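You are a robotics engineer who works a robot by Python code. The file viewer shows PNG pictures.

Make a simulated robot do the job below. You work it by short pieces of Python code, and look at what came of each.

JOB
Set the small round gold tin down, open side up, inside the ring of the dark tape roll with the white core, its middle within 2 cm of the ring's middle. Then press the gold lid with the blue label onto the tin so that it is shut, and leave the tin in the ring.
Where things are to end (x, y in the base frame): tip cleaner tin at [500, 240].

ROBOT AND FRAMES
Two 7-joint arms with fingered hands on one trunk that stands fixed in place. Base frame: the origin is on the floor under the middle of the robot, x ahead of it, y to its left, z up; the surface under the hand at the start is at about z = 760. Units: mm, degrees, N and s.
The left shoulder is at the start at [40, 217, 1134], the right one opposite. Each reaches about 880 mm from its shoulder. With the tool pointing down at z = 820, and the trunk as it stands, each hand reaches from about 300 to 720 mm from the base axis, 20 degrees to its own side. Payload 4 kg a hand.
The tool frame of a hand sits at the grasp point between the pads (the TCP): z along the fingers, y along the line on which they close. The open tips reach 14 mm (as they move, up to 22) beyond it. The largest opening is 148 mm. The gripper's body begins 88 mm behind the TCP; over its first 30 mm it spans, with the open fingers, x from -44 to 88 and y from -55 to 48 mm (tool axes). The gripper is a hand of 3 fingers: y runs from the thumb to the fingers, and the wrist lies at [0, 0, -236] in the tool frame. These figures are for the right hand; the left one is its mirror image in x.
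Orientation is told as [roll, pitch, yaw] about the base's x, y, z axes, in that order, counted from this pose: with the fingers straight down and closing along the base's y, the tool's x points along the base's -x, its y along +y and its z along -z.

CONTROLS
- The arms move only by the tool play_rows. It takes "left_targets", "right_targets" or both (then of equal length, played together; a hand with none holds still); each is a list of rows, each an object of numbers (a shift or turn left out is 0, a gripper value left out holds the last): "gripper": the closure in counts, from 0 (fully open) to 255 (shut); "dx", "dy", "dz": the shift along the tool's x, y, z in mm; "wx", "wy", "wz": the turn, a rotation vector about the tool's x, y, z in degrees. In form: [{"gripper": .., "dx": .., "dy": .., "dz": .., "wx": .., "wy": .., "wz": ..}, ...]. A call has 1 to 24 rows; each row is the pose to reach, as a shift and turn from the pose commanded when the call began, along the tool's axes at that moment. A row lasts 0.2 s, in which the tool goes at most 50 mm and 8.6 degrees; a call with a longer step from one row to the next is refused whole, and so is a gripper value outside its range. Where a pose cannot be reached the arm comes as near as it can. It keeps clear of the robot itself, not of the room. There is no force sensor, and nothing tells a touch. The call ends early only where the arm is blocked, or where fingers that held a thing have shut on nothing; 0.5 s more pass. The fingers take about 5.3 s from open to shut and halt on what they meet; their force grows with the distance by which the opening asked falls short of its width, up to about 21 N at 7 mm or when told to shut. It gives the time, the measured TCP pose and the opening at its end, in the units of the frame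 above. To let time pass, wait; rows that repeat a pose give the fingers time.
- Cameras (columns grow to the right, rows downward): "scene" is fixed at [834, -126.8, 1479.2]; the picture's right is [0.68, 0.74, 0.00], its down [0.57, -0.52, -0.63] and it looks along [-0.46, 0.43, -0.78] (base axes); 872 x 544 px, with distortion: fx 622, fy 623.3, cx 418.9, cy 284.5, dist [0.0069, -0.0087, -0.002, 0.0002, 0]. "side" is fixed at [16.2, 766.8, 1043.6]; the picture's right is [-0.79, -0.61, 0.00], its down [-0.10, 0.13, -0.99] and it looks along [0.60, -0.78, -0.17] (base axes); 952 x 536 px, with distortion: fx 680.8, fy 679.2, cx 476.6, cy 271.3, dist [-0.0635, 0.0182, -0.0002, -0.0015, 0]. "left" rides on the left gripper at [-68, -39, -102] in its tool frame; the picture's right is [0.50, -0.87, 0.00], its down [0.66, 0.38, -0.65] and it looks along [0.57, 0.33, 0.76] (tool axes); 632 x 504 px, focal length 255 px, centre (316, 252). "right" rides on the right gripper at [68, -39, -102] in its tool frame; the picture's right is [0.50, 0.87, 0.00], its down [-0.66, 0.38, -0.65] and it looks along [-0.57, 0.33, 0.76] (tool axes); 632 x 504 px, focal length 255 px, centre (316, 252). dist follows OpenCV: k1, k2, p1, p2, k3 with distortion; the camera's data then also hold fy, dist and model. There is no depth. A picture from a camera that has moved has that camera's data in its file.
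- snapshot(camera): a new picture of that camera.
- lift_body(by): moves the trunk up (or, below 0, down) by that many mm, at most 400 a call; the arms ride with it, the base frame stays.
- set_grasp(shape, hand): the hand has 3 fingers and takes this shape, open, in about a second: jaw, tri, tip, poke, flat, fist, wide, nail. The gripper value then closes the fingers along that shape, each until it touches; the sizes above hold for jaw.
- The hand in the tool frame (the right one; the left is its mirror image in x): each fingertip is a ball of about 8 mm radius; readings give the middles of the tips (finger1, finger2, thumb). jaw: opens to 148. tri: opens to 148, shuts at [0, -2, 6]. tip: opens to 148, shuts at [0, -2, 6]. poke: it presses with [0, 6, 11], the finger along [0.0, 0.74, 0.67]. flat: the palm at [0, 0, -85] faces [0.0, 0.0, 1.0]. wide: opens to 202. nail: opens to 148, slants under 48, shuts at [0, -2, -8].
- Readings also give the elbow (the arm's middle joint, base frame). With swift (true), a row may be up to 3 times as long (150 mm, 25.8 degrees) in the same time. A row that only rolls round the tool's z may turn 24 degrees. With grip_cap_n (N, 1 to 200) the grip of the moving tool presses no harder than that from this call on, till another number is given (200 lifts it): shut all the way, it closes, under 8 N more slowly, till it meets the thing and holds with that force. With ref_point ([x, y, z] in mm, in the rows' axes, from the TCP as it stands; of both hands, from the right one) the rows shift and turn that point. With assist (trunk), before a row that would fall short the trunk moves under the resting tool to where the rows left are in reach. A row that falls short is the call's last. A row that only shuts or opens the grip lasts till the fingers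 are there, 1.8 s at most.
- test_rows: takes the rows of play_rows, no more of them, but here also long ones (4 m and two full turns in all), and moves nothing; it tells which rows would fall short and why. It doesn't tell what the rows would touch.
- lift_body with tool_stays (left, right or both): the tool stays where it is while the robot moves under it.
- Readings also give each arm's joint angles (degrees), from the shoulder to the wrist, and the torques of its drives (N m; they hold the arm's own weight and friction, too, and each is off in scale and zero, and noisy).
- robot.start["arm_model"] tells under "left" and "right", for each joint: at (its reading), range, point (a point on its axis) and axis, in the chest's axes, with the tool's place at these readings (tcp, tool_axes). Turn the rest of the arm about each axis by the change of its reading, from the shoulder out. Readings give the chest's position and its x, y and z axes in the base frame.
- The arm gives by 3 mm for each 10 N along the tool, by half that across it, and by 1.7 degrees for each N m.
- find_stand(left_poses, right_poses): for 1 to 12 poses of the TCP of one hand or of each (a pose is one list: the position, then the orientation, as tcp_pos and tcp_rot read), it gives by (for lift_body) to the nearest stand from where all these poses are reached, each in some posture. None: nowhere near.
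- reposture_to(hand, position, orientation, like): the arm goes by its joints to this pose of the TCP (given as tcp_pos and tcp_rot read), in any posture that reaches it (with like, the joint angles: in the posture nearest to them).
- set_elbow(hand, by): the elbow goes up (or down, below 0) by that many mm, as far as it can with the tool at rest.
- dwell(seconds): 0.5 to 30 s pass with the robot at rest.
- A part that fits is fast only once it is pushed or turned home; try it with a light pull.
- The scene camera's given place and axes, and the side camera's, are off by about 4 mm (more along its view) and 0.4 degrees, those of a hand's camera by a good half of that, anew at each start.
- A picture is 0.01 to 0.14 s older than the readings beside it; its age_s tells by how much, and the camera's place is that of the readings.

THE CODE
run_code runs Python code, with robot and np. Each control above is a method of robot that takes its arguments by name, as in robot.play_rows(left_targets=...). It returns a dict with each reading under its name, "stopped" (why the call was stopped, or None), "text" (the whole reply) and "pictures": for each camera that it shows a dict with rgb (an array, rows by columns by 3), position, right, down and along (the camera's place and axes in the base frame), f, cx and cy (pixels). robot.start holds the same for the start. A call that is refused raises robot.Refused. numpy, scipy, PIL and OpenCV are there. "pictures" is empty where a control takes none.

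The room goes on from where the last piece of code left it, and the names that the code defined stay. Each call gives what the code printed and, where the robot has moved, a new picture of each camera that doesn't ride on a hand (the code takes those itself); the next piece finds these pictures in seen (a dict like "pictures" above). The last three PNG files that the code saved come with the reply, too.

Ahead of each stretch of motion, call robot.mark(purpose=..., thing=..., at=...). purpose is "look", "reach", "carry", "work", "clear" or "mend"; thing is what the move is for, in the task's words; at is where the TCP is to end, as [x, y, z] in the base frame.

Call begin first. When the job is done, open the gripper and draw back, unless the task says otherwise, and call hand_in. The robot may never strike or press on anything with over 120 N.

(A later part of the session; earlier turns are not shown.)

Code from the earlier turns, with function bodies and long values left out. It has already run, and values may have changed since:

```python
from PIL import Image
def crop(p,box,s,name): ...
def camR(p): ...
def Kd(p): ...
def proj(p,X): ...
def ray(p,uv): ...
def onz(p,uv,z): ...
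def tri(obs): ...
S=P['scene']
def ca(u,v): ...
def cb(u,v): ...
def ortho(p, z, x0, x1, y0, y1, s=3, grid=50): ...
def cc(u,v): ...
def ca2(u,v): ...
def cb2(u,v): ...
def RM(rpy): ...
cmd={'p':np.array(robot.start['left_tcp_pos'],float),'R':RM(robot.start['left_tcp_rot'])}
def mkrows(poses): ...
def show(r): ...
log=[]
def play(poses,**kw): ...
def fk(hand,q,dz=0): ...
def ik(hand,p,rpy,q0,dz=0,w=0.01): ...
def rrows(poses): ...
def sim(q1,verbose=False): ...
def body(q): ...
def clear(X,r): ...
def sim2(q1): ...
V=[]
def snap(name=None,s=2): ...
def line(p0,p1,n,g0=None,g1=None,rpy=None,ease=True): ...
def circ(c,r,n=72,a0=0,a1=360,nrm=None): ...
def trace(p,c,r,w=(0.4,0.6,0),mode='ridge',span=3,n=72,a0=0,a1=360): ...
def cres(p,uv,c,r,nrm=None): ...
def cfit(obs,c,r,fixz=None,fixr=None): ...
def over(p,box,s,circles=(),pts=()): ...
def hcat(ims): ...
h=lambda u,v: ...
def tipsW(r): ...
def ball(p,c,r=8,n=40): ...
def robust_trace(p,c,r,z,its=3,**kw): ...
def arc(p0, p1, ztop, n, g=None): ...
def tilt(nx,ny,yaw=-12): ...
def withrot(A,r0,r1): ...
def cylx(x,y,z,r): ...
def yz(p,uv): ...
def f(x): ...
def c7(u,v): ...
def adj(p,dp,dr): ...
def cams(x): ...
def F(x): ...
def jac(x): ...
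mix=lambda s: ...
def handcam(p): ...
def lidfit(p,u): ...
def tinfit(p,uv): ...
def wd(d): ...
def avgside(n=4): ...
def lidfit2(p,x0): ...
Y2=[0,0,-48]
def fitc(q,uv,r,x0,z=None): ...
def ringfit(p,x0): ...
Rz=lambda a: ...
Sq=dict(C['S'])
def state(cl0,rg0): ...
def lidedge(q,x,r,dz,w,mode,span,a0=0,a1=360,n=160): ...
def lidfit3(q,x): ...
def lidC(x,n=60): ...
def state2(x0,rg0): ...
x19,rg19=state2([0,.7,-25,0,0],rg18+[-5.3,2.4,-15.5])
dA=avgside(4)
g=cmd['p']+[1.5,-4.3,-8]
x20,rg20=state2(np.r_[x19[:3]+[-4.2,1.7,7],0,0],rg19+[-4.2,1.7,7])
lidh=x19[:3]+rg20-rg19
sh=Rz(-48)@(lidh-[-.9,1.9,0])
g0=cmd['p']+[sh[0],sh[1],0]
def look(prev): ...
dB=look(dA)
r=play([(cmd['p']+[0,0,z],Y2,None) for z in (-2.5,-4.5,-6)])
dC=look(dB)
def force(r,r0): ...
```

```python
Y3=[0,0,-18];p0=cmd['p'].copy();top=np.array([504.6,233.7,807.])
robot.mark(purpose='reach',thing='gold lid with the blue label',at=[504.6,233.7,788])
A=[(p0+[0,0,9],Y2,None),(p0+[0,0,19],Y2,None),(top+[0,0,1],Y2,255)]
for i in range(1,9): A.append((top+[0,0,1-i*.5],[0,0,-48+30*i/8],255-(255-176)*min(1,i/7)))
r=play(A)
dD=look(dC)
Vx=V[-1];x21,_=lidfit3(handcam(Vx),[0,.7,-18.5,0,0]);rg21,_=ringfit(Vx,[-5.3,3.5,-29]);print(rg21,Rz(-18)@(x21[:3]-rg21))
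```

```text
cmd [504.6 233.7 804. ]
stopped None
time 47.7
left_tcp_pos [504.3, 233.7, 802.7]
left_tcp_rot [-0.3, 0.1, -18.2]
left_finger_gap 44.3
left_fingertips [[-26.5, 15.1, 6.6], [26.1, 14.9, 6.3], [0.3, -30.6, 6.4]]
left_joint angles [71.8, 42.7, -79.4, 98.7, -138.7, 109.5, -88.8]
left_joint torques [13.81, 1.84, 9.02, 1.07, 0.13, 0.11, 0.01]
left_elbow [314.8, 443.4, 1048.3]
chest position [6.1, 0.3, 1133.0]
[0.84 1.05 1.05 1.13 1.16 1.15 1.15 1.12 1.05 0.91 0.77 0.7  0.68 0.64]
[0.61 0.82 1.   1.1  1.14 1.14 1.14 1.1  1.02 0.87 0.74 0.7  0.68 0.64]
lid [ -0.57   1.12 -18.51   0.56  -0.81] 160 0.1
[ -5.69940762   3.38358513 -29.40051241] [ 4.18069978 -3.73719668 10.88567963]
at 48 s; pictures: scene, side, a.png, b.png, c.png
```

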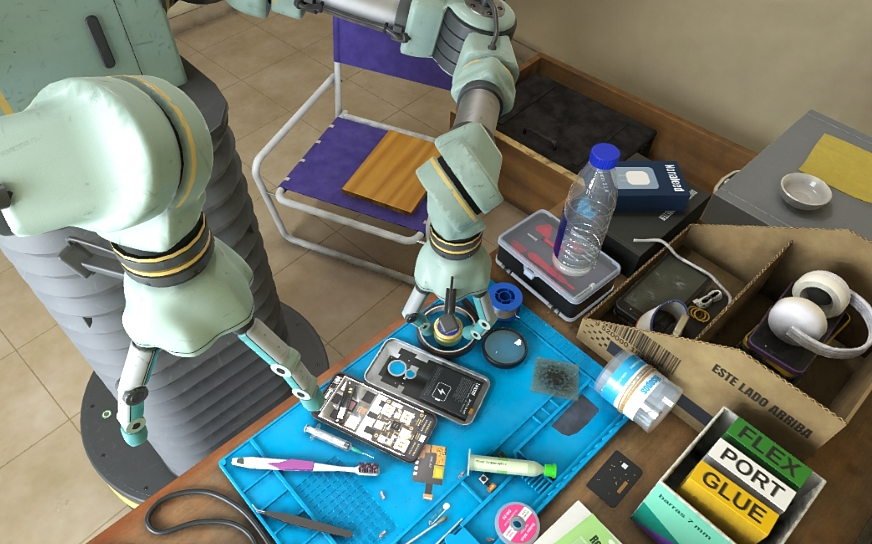

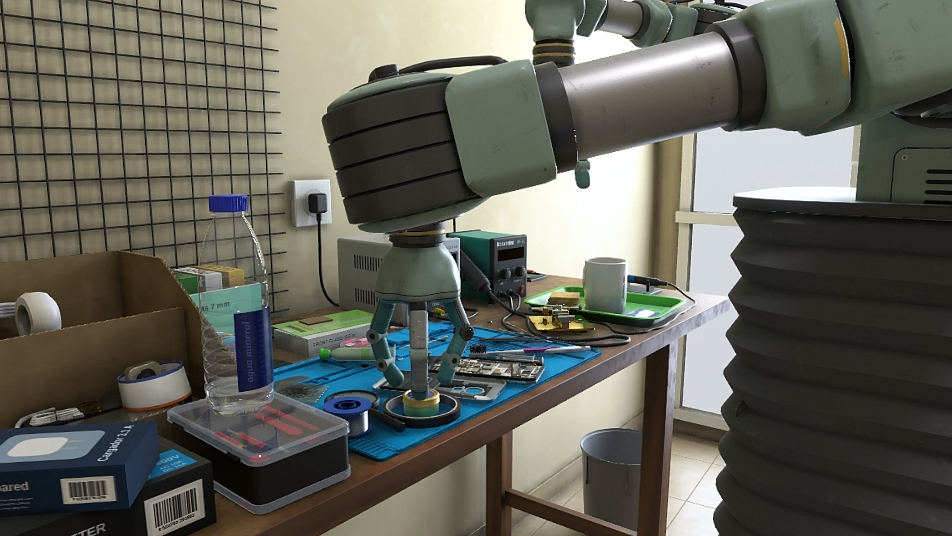

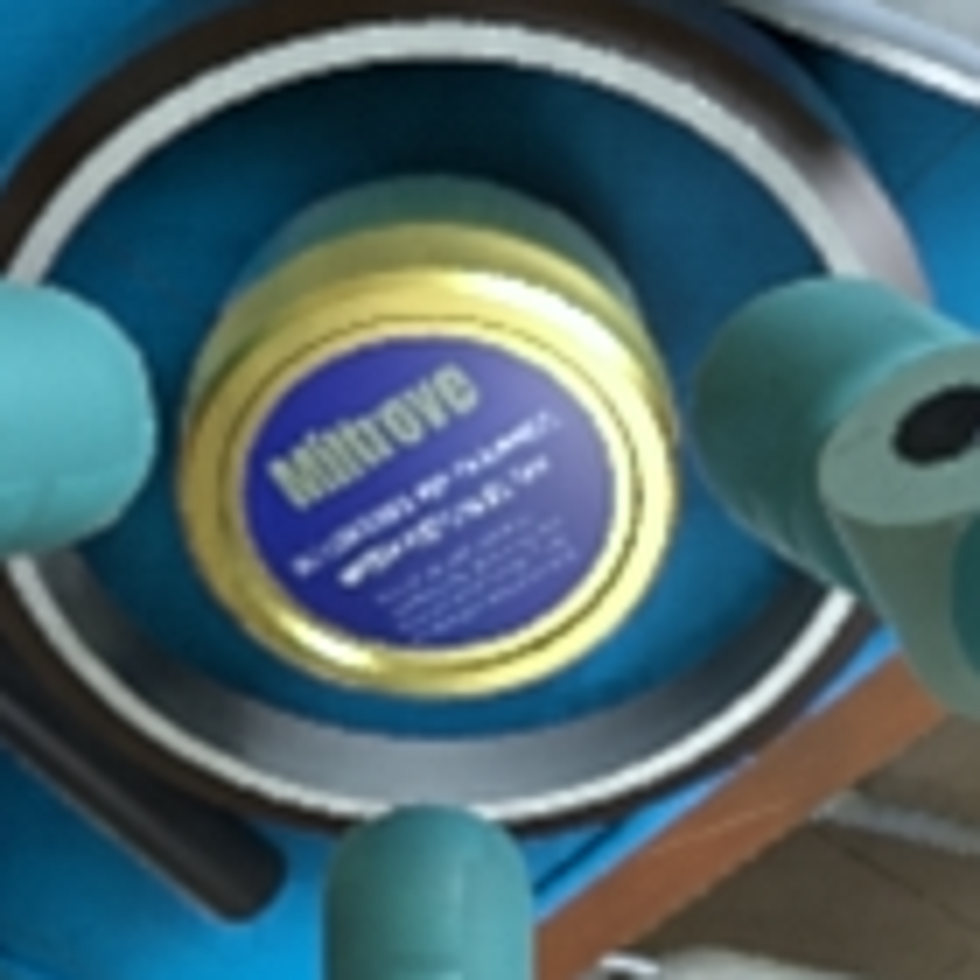

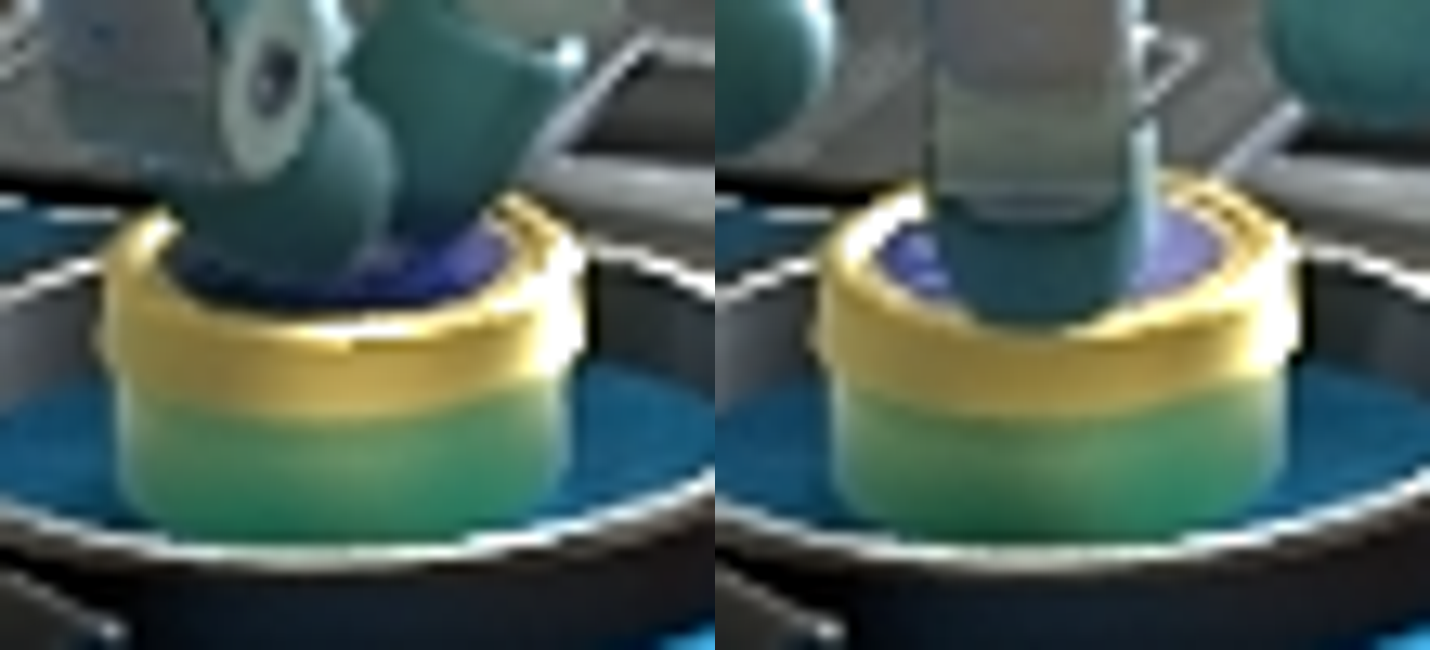

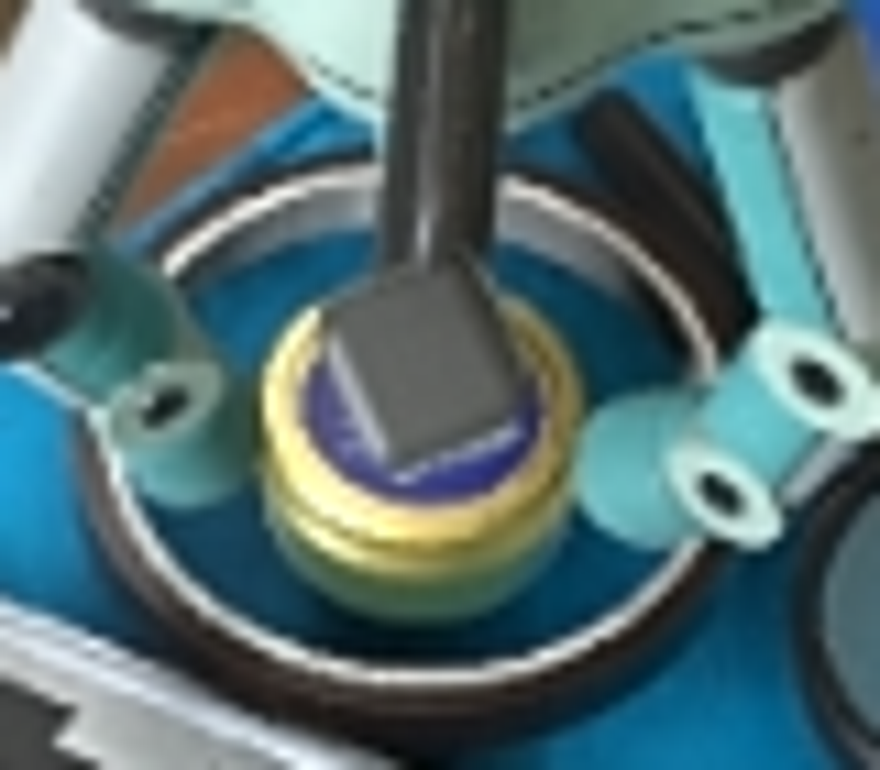

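```python
g=cmd['p']+[-.4,.5,-15.5]
robot.mark(purpose='reach',thing='gold lid with the blue label',at=[float(v) for v in g])
r=play(line(cmd['p'],g,3,rpy=Y3)+[(g,Y3,255)],grip_cap_n=6)
Va=snap();da=avgside(2)
robot.mark(purpose='work',thing='gold lid with the blue label',at=[float(v) for v in g+[0,0,3.3]])
r=play([(g+[0,0,1.7],Y3,None),(g+[0,0,3.3],Y3,None)])
Vb=snap();db=avgside(2)
for p in (Va,Vb):
    q=handcam(p);x,_=lidfit3(q,[0,.7,-3.2,0,0]);rg,_=ringfit(p,[-5.2,3,-14 if p is Va else -17])
    uvb=trace(q,x[:3]-[0,0,21],19.3,w=(1,.5,-.3),mode='down',n=60,a0=-60,a1=0,span=5);b=fitc(q,uvb,19.3,x[:3],z=x[2]-21)
    print('lid above ring',x[:3]-rg,'tin bottom rel lid',b-x[:3],uvb[:,1].min())
hcat([over(Va,(250,145,390,285),5),over(Vb,(250,145,390,285),5)]).save('a.png')
hcat([over(wd(da),(395,375,450,425),13),over(wd(db),(395,375,450,425),13)]).save('b.png')
```

```text
cmd [504.2 234.2 788.5]
stopped None
time 49.8
left_tcp_pos [501.4, 233.6, 788.8]
left_tcp_rot [-0.2, 0.1, -18.2]
left_finger_gap 35.6
left_fingertips [[-23.4, 13.6, 5.8], [22.4, 13.7, 5.8], [-0.3, -26.9, 6.5]]
left_joint angles [70.1, 42.7, -79.6, 98.2, -139.3, 107.7, -88.2]
left_joint torques [13.85, 2.6, 8.36, 1.43, 0.25, -0.04, -0.01]
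left_elbow [315.9, 438.1, 1042.5]
chest position [6.0, 0.3, 1133.0]
cmd [504.2 234.2 791.8]
stopped None
time 50.7
left_tcp_pos [504.0, 234.3, 792.6]
left_tcp_rot [-0.2, 0.1, -18.3]
left_finger_gap 35.8
left_fingertips [[-23.4, 13.6, 5.8], [22.4, 13.7, 5.8], [-0.3, -26.9, 6.5]]
left_joint angles [70.6, 42.7, -79.6, 98.3, -139.1, 108.0, -88.4]
left_joint torques [14.09, 2.76, 8.48, 1.27, 0.25, 0.11, -0.02]
left_elbow [312.4, 440.5, 1042.3]
chest position [6.1, 0.3, 1133.0]
lid [ 0.99  1.78 -3.33  0.69 -0.39] 160 0.1
lid above ring [ 4.89525791 -1.55204921 10.92456981] tin bottom rel lid [ -0.83649551   0.4907704  -21.        ] 179.5232128329502
lid [ 1.01  1.59 -3.3   0.21  0.22] 160 0.1
lid above ring [ 5.74168677 -1.55611069 14.47648738] tin bottom rel lid [ -0.87005232   0.34753594 -21.        ] 179.33169621444773
at 51 s; pictures: scene, side, a.png, b.png
```

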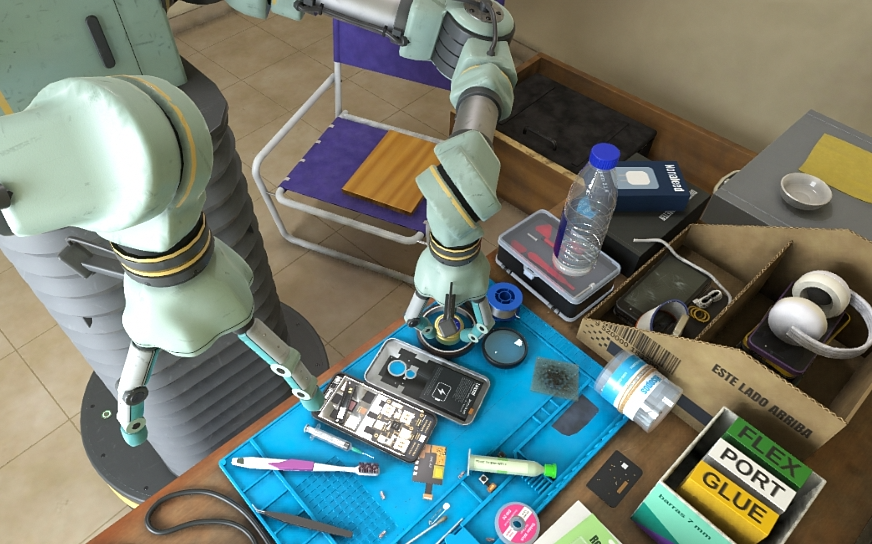

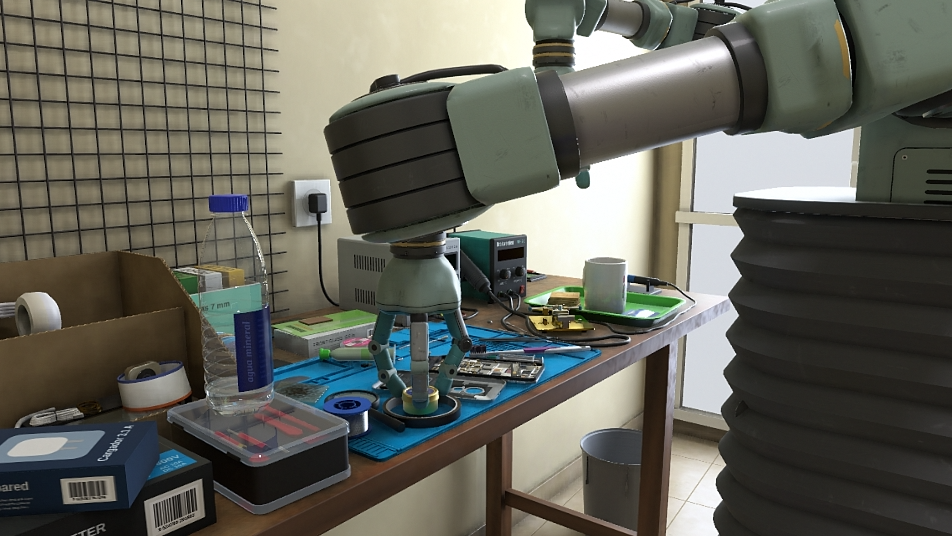

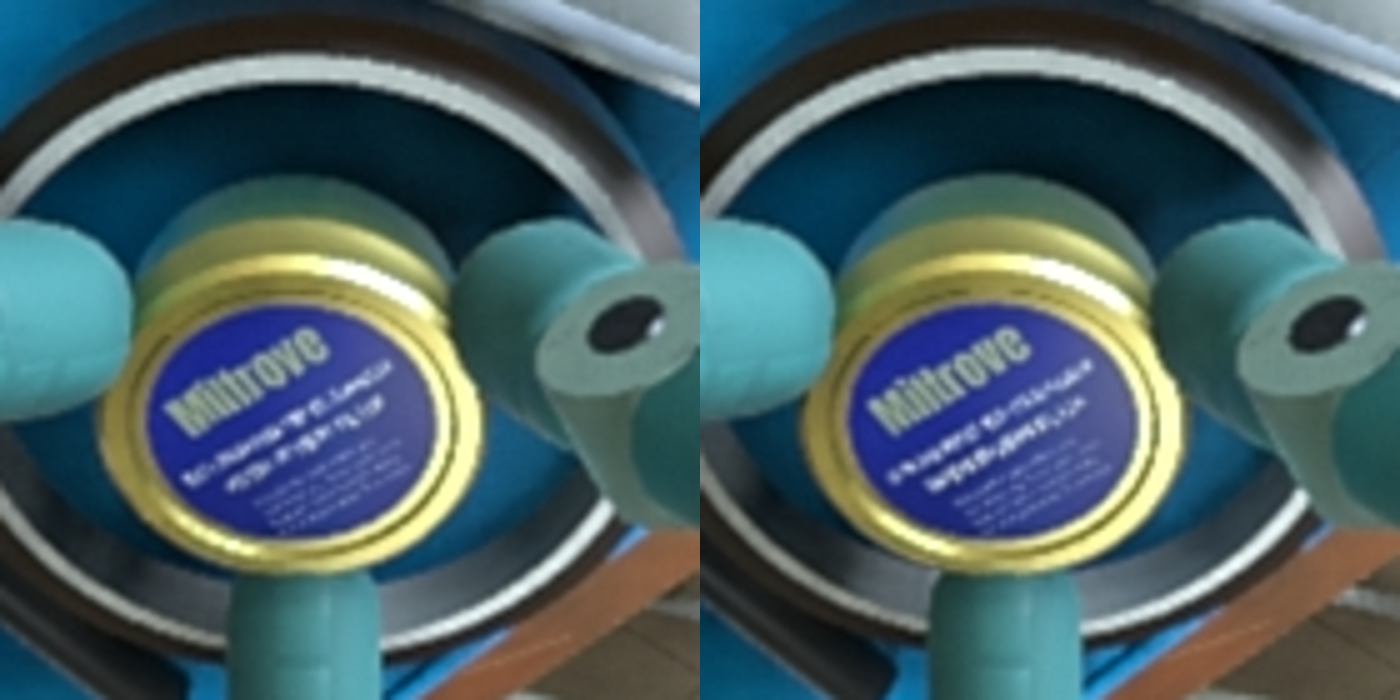

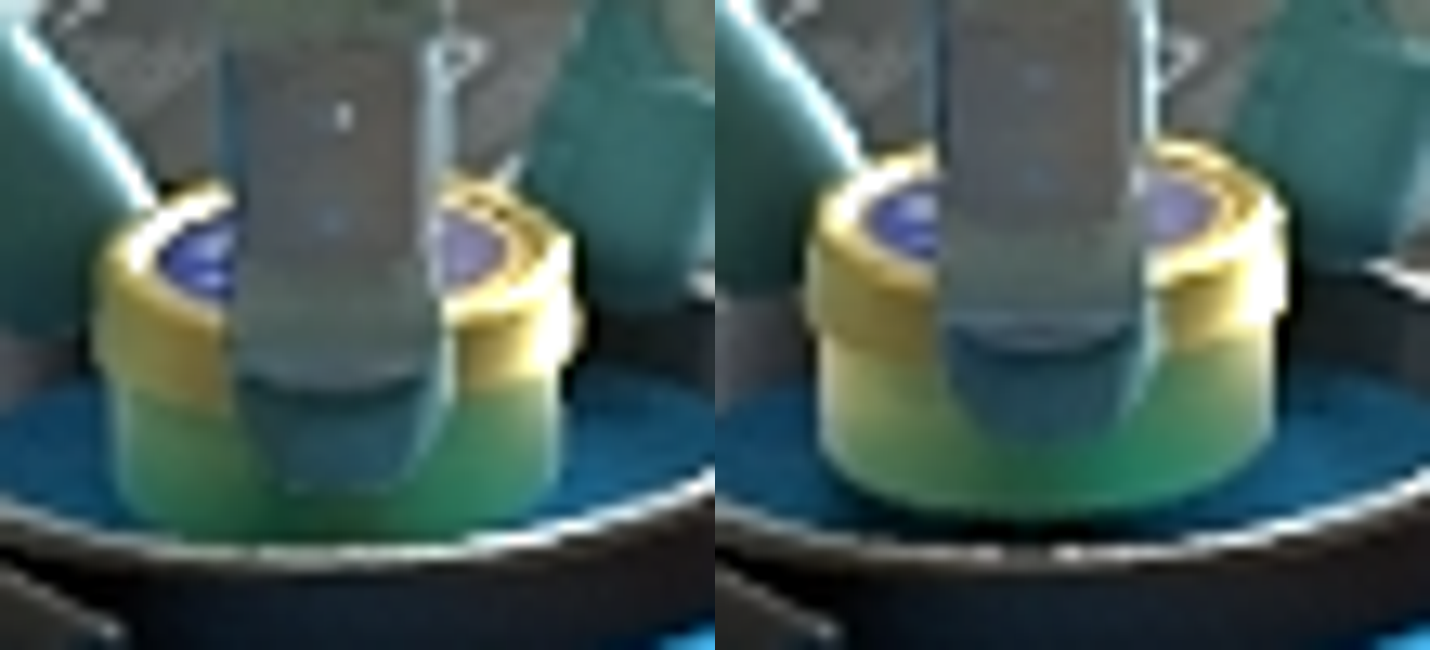

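```python
p0=cmd['p'].copy();g=p0+[-4.3,3.5,-3.8]
robot.mark(purpose='carry',thing='small round gold tin',at=[float(v) for v in g])
r=play([(p0+[-3,2.4,-.7],Y3,None),(p0+[-4.3,3.5,-2],Y3,None),(g,Y3,None)])
rg,_=ringfit(snap(),[0,1,-14]);print('ring in hand',rg)
end=np.array([470,240,910.])
robot.mark(purpose='clear',thing='small round gold tin',at=[float(v) for v in end])
A=[(g,Y3,172),(g+[0,0,6],Y3,172),(g+[0,0,20],Y3,166),(g+[-3,0,42],Y3,157),(g+[-10,1,68],Y3,148),(g+[-19,1.5,94],Y3,139),(g+[-27,2,113],Y3,130),(end,Y3,122)]
r=play(A)
pf=snap();df=avgside(3);sf=robot.snapshot(camera='scene')['pictures']['scene']
hcat([over(S,(350,230,700,500),2),over(sf,(350,230,700,500),2)]).save('a.png')
hcat([over(wd(df),(380,370,465,435),9),over(pf,(240,60,380,200),4)]).save('b.png')
Sq['rgb']=sf['rgb']
uv,c,r_,e=robust_trace(Sq,[500,238.5,785.3],14.92,785.3,w=(.5,.8,-.5),mode='up');uv,c2,r2_,e2=robust_trace(Sq,[499.5,238.5,774.3],39.8,774.3,w=(1,0,0),mode='down');print('lid',c,r_,'ring',c2,r2_)
Image.fromarray(np.clip(np.abs(sf['rgb'].astype(int)-S['rgb'])*3,0,255).astype(np.uint8)).save('c.png')
```

```text
cmd [499.9 237.7 788. ]
stopped None
time 52.3
left_tcp_pos [500.6, 237.7, 787.8]
left_tcp_rot [-0.3, 0.1, -18.3]
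left_finger_gap 35.9
left_fingertips [[-23.9, 14.2, 5.5], [23.2, 12.4, 4.9], [-0.3, -26.9, 6.5]]
left_joint angles [70.0, 43.2, -79.7, 98.8, -139.1, 107.5, -88.2]
left_joint torques [13.75, 2.35, 8.67, 1.82, 0.11, -0.45, -0.02]
left_elbow [312.4, 447.7, 1040.9]
chest position [5.7, 0.3, 1133.0]
ring in hand [ -0.50329402   1.46180485 -14.02813091]
cmd [470. 240. 910.]
stopped None
time 55.3
left_tcp_pos [468.3, 240.3, 910.1]
left_tcp_rot [-0.2, 0.1, -18.3]
left_finger_gap 76.6
left_fingertips [[-40.0, 22.7, 6.6], [39.9, 24.0, 5.0], [0.3, -45.7, 5.2]]
left_joint angles [83.2, 47.7, -77.4, 109.8, -134.0, 122.0, -88.9]
left_joint torques [13.18, 1.28, 7.87, -0.79, 0.31, 0.08, -0.05]
left_elbow [308.6, 466.5, 1109.4]
chest position [5.9, 0.4, 1133.3]
lid [502.0938961  238.90343783 785.3       ] 14.92602254946862 ring [500.45057449 239.09504915 774.3       ] 39.88354679011331
at 55 s; pictures: scene, side, a.png, b.png, c.png
```

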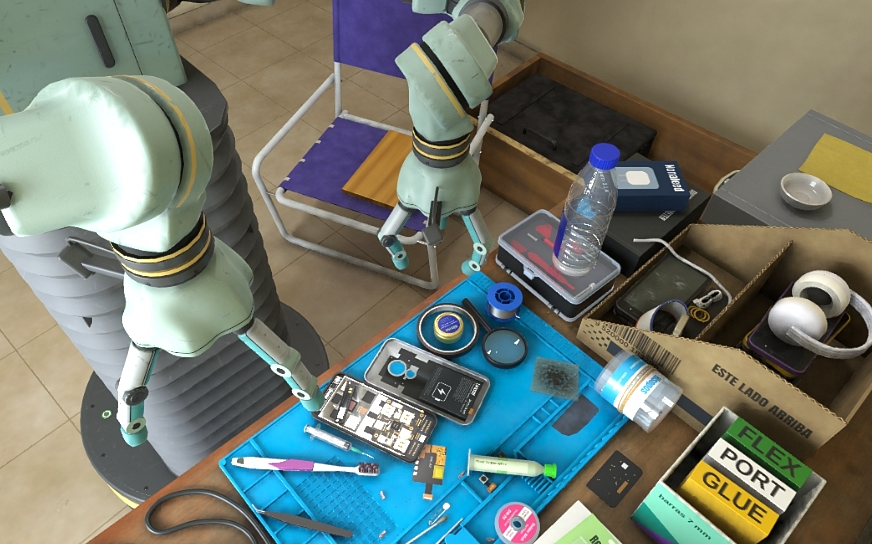

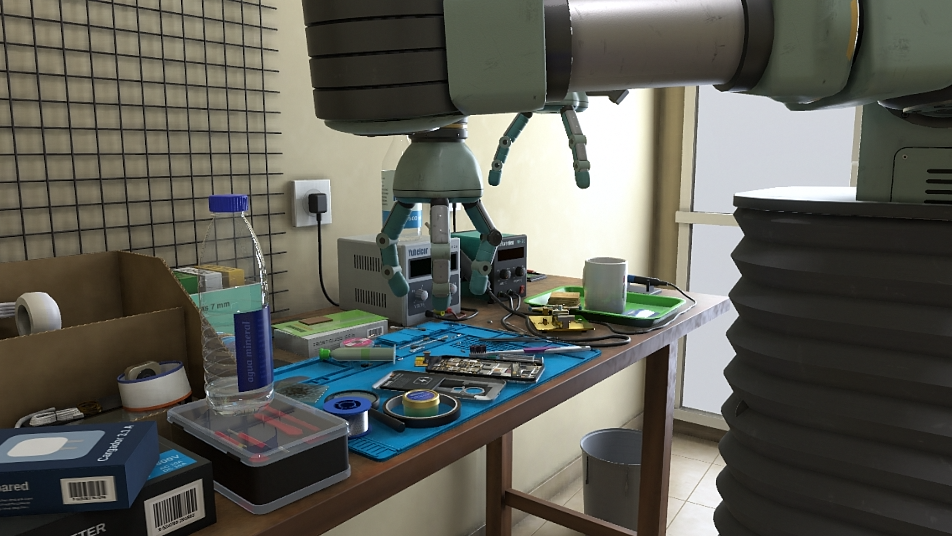

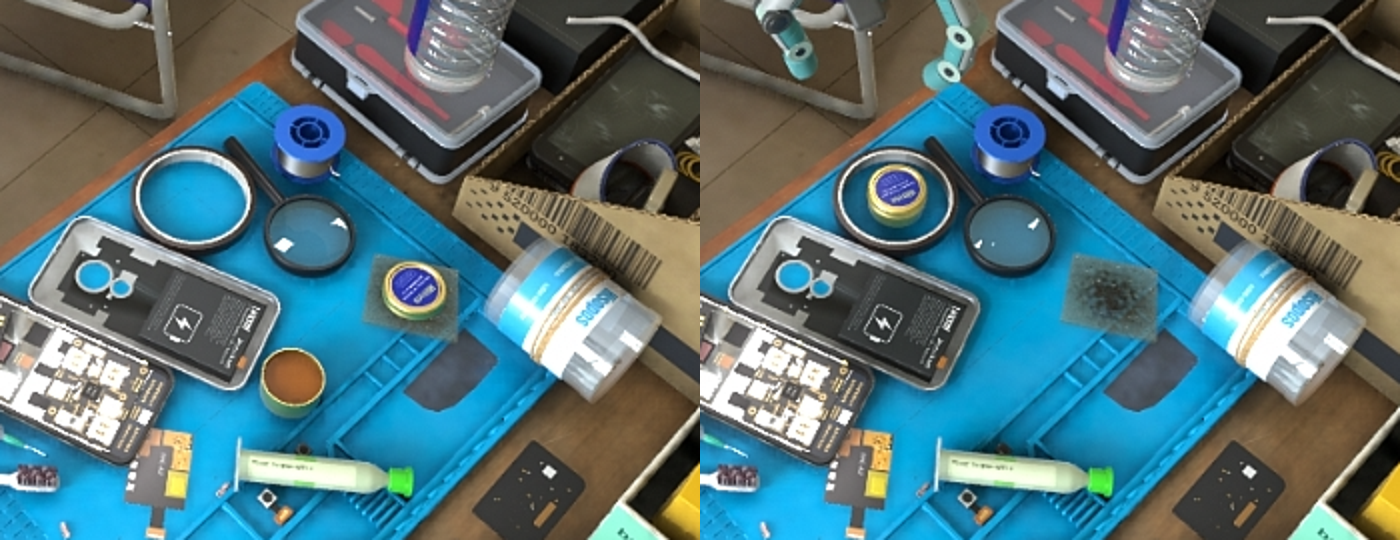

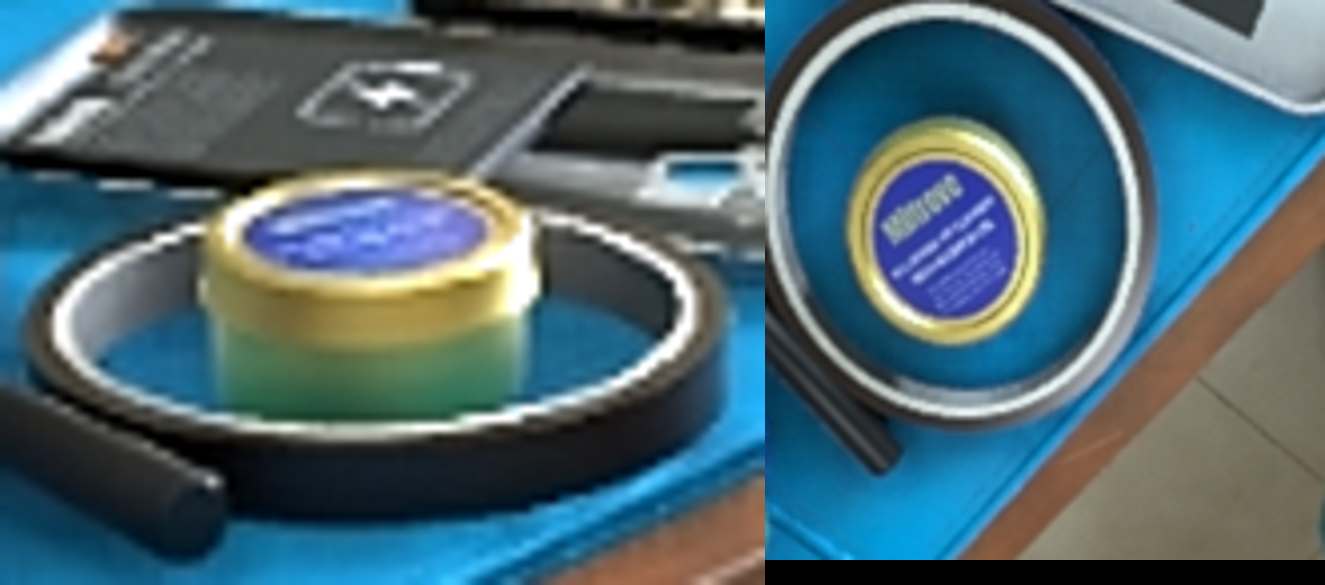

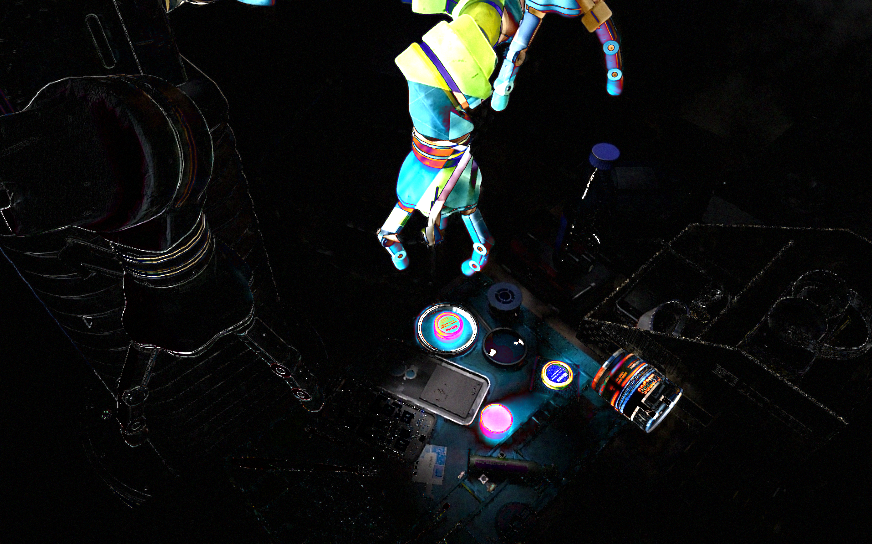

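Request:
hand_in()

```text
Handed in.
```

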